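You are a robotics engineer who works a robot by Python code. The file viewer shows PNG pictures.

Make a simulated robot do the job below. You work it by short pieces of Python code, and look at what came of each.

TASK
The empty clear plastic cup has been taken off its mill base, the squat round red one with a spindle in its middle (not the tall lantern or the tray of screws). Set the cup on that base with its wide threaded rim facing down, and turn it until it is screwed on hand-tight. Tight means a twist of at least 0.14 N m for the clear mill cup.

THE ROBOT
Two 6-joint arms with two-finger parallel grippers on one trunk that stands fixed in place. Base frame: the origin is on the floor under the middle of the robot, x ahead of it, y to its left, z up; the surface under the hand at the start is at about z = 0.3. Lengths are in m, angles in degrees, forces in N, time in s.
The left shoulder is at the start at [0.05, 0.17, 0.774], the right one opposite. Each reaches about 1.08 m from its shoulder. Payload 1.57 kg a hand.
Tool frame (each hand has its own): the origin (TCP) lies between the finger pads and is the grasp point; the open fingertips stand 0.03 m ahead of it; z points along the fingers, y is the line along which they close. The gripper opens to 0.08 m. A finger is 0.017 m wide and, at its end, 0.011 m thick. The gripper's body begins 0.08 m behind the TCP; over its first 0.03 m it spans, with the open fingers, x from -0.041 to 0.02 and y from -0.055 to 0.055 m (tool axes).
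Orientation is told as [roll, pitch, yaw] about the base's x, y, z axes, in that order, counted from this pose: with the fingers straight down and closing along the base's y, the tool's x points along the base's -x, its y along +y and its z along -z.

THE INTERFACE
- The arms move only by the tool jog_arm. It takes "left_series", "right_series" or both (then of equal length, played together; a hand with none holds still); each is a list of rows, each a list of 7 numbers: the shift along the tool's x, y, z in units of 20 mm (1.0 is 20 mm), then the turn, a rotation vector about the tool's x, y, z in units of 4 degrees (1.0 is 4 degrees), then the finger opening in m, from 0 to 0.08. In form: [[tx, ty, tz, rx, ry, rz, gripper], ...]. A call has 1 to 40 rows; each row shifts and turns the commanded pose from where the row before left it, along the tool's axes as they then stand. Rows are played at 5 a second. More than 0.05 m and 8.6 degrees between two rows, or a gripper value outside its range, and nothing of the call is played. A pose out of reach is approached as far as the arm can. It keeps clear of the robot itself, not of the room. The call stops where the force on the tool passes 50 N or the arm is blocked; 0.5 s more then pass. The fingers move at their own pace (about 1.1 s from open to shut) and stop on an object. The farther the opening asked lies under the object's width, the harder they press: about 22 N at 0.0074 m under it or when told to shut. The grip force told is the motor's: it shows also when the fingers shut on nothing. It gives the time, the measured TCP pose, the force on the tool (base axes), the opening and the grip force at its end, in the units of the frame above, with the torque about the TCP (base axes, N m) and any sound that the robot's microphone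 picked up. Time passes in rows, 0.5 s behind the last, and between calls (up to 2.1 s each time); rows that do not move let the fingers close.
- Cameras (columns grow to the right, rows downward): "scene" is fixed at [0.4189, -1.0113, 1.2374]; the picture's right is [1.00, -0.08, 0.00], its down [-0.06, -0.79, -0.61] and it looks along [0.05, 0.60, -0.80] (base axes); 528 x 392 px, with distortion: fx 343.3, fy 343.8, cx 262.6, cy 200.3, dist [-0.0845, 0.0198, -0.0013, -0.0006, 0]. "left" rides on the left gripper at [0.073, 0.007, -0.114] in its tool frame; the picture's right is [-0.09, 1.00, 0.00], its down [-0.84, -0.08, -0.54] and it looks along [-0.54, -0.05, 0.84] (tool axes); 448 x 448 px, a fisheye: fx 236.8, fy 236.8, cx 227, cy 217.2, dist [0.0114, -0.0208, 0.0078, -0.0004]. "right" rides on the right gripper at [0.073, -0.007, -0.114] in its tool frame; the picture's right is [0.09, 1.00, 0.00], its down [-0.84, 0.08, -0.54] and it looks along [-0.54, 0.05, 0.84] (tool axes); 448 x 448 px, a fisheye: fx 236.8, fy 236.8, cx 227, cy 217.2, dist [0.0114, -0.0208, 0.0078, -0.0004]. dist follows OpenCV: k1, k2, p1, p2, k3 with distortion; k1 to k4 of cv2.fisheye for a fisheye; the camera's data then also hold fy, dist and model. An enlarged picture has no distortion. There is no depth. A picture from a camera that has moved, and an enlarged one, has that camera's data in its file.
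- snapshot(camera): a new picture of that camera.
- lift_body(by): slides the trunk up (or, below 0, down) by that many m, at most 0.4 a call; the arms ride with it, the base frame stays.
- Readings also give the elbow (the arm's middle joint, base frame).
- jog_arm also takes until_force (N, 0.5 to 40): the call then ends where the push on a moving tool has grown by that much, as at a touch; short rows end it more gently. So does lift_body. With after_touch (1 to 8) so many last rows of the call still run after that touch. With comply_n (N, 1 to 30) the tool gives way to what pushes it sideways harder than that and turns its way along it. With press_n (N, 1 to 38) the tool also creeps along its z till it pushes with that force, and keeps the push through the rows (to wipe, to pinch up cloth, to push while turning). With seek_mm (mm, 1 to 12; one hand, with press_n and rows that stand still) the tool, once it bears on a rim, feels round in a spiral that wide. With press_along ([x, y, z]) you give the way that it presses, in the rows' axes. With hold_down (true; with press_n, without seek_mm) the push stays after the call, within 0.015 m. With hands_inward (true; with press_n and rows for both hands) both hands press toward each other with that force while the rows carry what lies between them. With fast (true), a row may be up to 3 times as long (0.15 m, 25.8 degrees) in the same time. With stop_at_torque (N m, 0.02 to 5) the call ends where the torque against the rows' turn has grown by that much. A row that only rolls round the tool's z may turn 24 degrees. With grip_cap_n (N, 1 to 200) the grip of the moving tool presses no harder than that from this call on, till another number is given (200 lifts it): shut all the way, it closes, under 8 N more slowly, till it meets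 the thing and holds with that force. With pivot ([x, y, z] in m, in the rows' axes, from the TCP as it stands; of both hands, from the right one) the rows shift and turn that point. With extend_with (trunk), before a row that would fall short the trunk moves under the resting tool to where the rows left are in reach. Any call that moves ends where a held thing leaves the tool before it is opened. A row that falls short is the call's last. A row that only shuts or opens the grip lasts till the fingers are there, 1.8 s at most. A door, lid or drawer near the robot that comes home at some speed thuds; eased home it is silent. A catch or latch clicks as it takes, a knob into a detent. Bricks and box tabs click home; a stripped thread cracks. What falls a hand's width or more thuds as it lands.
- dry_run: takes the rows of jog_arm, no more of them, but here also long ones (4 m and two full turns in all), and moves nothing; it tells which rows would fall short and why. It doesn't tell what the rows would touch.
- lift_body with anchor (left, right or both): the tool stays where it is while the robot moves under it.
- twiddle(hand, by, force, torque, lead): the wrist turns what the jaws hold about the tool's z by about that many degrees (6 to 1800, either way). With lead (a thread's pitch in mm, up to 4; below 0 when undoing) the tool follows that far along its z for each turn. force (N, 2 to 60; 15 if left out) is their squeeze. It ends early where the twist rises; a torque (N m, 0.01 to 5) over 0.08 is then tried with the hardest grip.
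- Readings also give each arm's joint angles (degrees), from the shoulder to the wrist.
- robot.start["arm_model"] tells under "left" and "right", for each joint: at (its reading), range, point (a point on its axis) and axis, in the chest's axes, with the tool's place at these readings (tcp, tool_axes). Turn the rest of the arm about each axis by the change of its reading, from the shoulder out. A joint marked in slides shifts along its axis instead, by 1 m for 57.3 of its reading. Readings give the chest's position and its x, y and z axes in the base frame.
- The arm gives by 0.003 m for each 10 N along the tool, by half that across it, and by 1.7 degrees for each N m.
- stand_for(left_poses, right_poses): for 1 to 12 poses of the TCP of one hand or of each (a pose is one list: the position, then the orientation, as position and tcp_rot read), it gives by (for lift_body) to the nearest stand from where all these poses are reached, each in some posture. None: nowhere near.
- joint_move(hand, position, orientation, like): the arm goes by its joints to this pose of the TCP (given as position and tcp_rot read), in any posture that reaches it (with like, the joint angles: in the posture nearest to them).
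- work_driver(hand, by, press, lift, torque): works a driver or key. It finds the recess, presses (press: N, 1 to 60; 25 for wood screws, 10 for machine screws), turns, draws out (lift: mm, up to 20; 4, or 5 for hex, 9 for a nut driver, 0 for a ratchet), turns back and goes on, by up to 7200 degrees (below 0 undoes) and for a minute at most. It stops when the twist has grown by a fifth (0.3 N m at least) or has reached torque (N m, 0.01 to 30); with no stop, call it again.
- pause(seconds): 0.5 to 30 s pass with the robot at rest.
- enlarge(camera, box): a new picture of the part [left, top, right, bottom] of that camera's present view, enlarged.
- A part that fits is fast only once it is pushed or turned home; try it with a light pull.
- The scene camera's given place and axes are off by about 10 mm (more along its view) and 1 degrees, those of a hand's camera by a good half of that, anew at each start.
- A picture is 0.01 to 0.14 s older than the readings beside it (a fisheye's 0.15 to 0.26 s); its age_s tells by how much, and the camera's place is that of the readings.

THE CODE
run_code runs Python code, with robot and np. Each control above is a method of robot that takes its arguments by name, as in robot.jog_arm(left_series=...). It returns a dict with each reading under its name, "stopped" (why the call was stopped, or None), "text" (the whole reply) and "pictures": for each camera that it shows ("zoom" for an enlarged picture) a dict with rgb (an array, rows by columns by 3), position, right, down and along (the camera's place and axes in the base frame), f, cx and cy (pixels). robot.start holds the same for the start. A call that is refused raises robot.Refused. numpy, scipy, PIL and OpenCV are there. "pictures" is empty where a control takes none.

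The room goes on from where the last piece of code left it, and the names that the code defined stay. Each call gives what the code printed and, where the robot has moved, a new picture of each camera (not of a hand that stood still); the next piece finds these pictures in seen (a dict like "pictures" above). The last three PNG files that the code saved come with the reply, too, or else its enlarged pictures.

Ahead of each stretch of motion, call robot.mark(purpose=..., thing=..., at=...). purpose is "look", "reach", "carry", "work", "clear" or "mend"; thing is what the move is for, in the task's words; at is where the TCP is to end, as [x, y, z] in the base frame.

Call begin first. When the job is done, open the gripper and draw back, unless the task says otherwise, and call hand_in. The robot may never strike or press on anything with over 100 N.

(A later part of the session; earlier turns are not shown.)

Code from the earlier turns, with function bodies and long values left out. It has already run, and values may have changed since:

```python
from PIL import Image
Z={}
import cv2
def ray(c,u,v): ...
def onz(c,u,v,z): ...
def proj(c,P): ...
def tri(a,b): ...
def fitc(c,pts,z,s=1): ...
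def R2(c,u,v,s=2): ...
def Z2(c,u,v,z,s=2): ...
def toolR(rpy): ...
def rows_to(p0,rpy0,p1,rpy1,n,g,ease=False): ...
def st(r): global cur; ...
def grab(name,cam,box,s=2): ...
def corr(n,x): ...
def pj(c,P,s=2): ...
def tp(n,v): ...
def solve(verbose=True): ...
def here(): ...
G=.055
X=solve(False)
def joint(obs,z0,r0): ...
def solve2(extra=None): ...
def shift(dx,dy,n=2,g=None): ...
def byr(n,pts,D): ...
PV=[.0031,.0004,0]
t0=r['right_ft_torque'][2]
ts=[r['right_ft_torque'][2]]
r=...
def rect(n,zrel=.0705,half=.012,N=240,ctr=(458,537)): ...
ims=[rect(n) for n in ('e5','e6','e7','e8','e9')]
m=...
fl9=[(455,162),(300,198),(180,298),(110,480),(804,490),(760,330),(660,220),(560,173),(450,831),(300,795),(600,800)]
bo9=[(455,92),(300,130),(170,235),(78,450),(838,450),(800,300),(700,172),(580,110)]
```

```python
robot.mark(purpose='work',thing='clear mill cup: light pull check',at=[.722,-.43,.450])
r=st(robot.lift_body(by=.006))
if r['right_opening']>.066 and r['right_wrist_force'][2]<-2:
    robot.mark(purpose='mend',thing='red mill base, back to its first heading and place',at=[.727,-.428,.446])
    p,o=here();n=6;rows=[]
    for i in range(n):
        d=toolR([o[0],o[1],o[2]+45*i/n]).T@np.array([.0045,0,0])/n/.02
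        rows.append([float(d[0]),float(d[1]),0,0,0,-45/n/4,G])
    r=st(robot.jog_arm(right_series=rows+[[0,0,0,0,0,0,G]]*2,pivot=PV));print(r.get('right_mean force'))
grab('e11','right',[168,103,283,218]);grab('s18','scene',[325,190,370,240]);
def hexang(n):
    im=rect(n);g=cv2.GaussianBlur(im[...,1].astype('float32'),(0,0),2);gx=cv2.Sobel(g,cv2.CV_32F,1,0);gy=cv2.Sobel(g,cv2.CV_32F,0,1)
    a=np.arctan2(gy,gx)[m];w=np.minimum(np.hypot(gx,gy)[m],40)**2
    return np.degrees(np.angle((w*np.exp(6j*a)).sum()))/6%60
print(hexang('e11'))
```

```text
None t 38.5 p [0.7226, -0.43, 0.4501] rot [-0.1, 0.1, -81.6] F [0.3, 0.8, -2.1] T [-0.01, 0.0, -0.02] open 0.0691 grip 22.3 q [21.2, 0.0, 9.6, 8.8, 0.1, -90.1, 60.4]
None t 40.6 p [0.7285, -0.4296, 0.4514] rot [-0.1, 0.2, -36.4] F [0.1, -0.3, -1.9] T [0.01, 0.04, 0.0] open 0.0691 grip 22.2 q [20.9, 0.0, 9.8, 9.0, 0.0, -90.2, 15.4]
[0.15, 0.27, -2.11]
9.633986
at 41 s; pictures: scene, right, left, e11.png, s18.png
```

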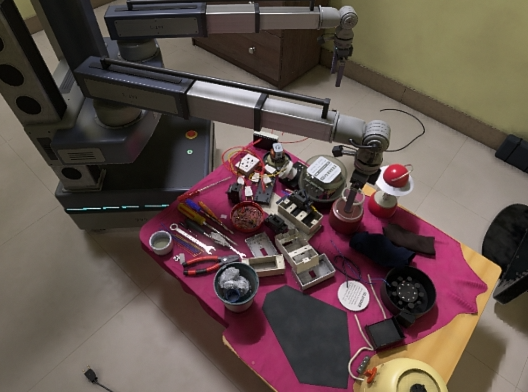

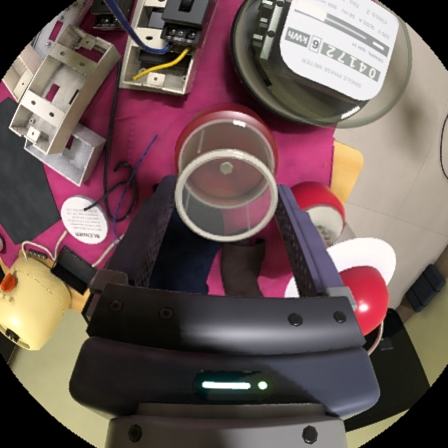

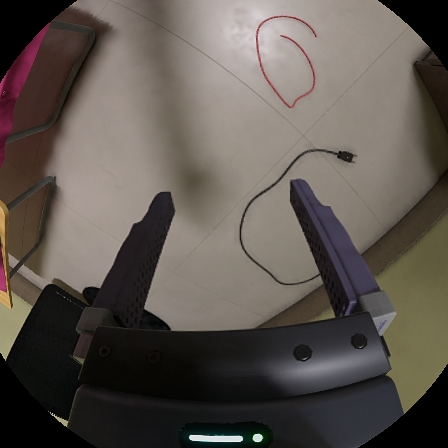

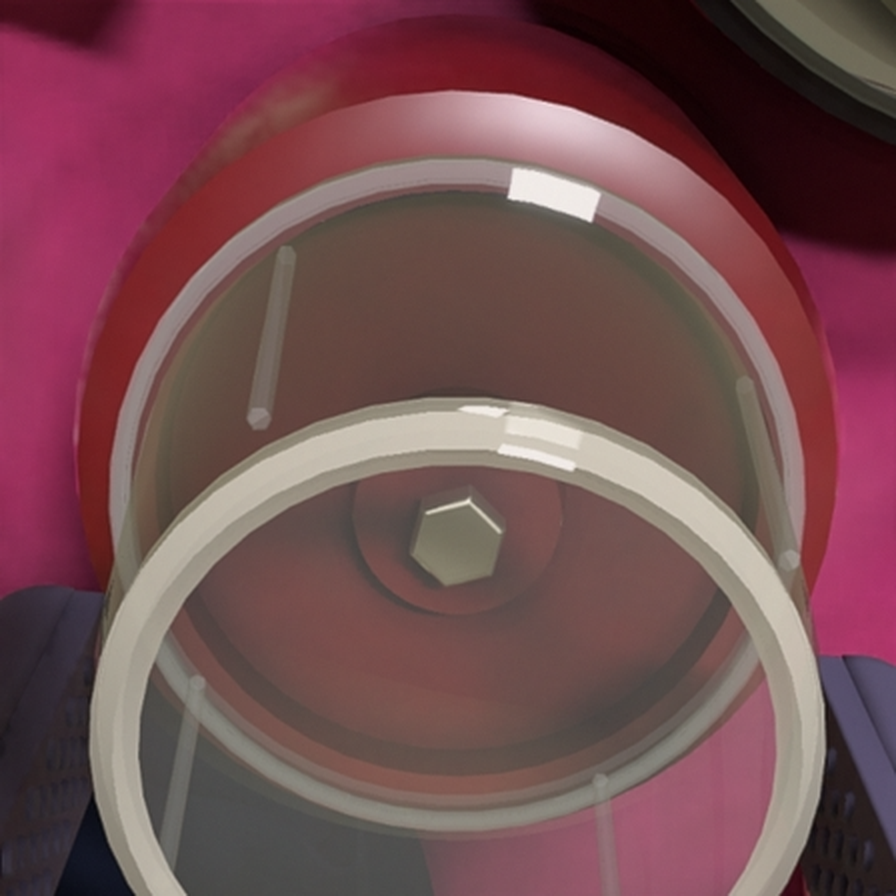

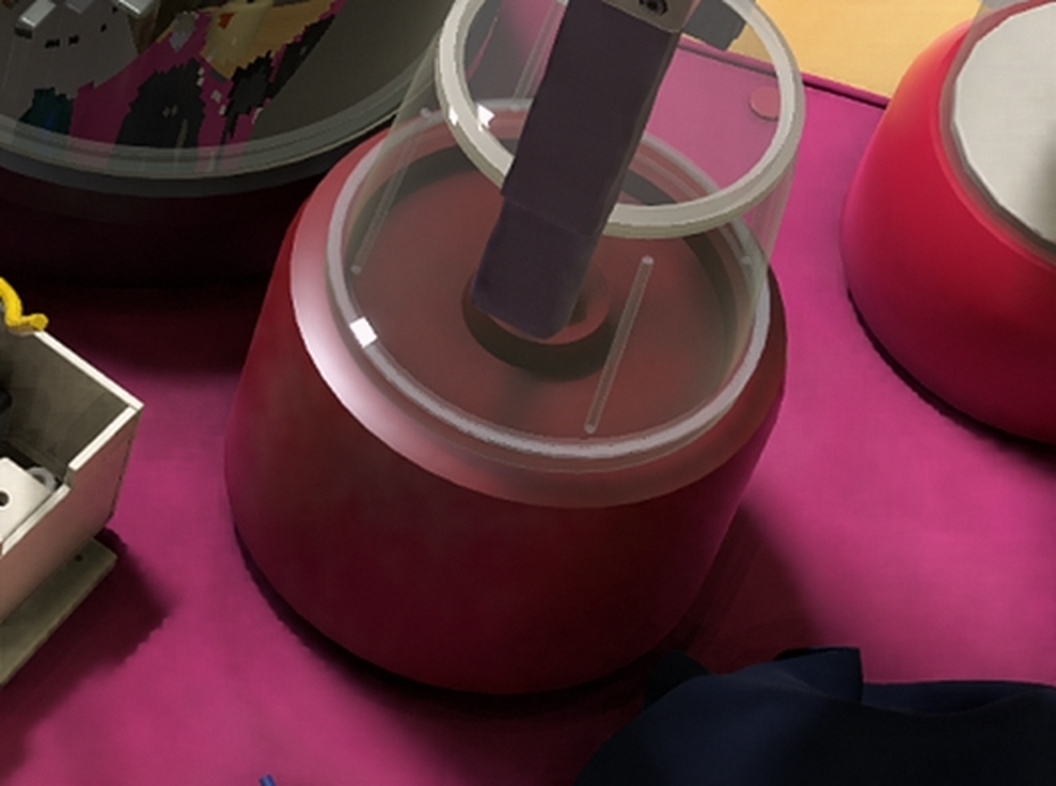

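```python
robot.mark(purpose='carry',thing='mill cup with its base, set down',at=[.728,-.429,.447])
r=st(robot.lift_body(by=-.004,until_force=4))
if r['right_wrist_force'][2]>-1:
    robot.mark(purpose='clear',thing='clear plastic mill cup',at=[.728,-.429,.56])
    r=st(robot.jog_arm(right_series=[[0,0,0,0,0,0,.08]]))
    if r['right_opening']>.078:
        r=st(robot.lift_body(by=.115))
grab('e12','right',[168,85,283,200]);grab('s19','scene',[320,180,375,240]);print(r['text'])
```

```text
None t 41.6 p [0.7294, -0.4305, 0.4455] rot [-0.1, 0.2, -36.4] F [-0.2, 0.4, 0.4] T [0.02, -0.02, -0.01] open 0.0691 grip 22.0 q [21.0, 0.0, 9.8, 9.0, 0.0, -90.2, 15.4]
None t 42.4 p [0.7299, -0.4307, 0.4455] rot [-0.1, 0.3, -36.4] F [-0.5, 0.4, -0.7] T [-0.02, 0.03, -0.01] open 0.0799 grip 0.1 q [21.0, 0.0, 9.8, 9.0, 0.0, -90.3, 15.4]
None t 44.2 p [0.7293, -0.4306, 0.5621] rot [-0.1, 0.3, -36.4] F [0.2, -0.4, 0.4] T [-0.02, 0.03, 0.02] open 0.0799 grip 0.2 q [21.0, 0.0, 9.8, 9.0, 0.0, -90.3, 15.4]
time: 44.2
left_position: [0.7934, 0.1704, 0.5598]
left_tcp_rot: [0.0, 0.1, 0.0]
left_wrist_force: [1.0, -0.1, 0.3]
left_ft_torque: [0.0, 0.05, -0.02]
left_opening: 0.0802
left_grip_force: 0.0
left_joint angles: [0.0, 0.0, 8.9, 10.7, 0.0, -90.0, 0.0]
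left_elbow: [0.6917, 0.17, 0.7865]
right_position: [0.7293, -0.4306, 0.5621]
right_tcp_rot: [-0.1, 0.3, -36.4]
right_wrist_force: [0.2, -0.4, 0.4]
right_ft_torque: [-0.02, 0.03, 0.02]
right_opening: 0.0799
right_grip_force: 0.2
right_joint angles: [21.0, 0.0, 9.8, 9.0, 0.0, -90.3, 15.4]
right_elbow: [0.6346, -0.3939, 0.7824]
trunk travel left (down, up): [-0.288, 0.682]
chest position: [0.0005, -0.0002, 0.7827]
chest axes: [[1.0, 0.0, -0.0009], [0.0, 1.0, 0.0004], [0.0009, -0.0004, 1.0]]
at 44 s; pictures: scene, right, left, e12.png, s19.png
```

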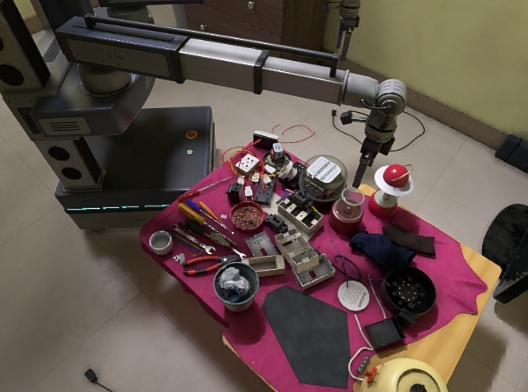

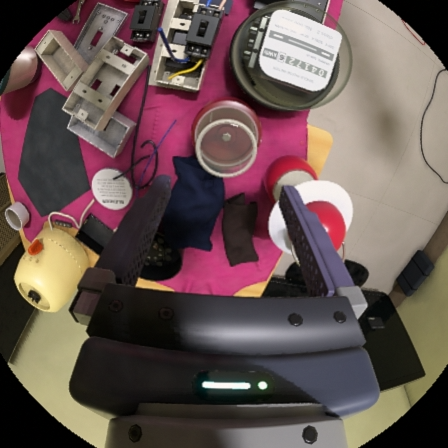

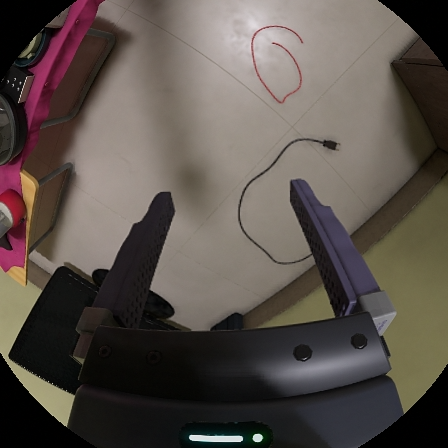

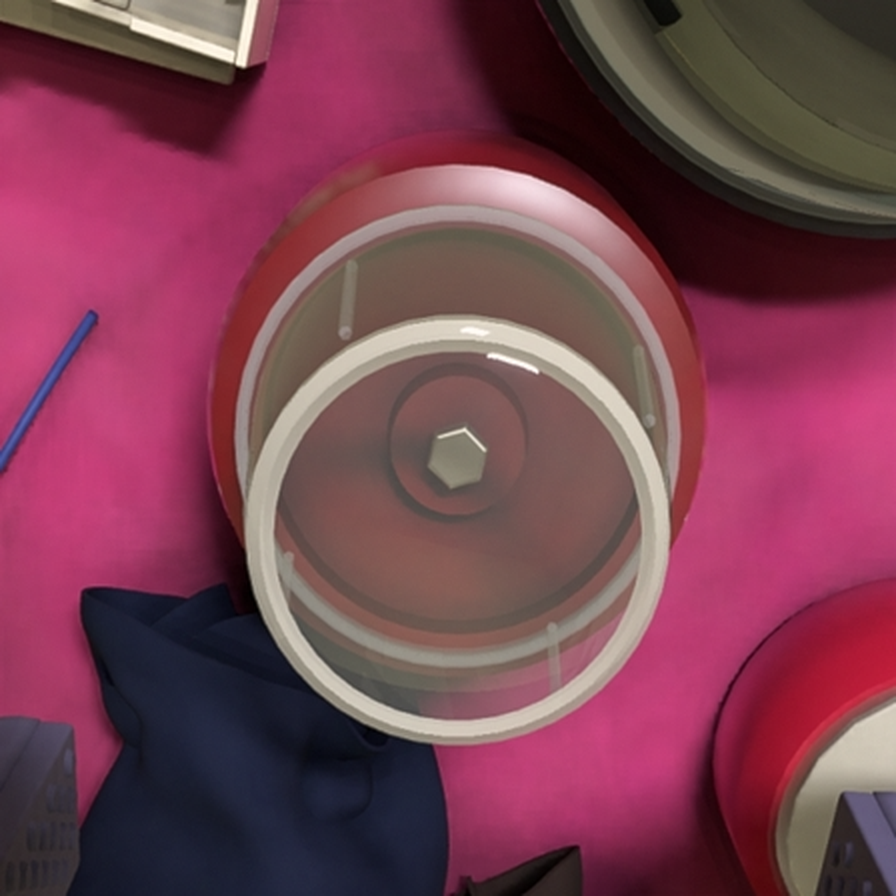

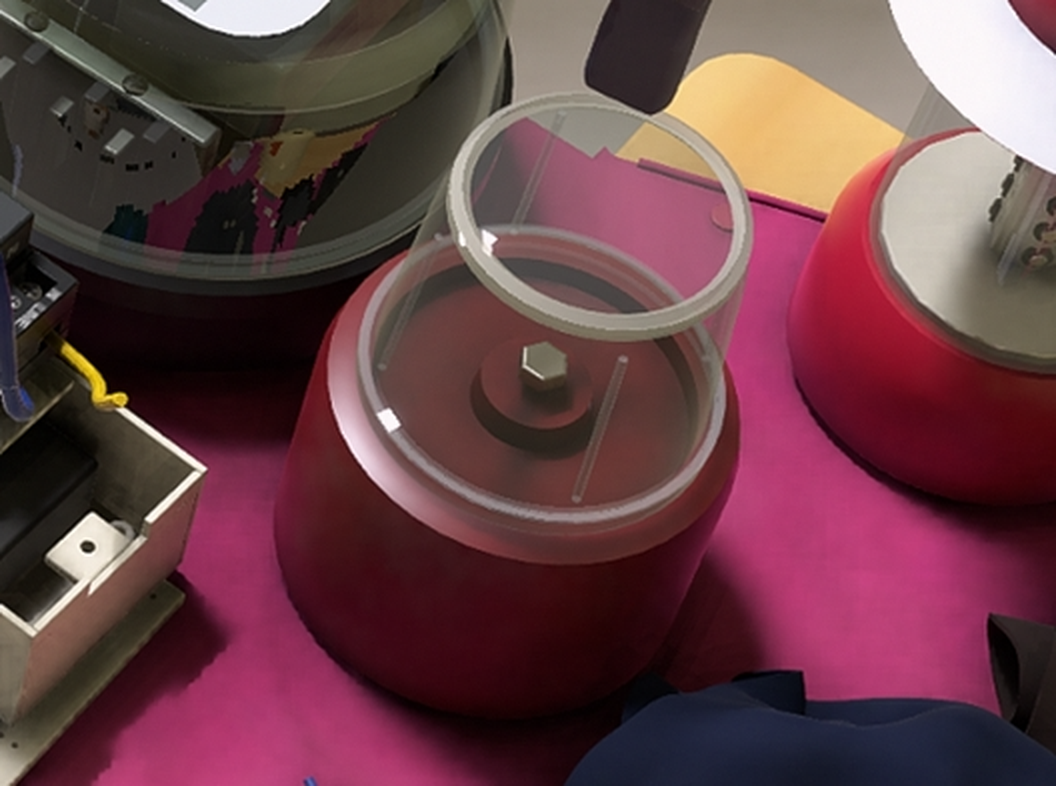

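Request:
hand_in()

```text
Handed in.
```

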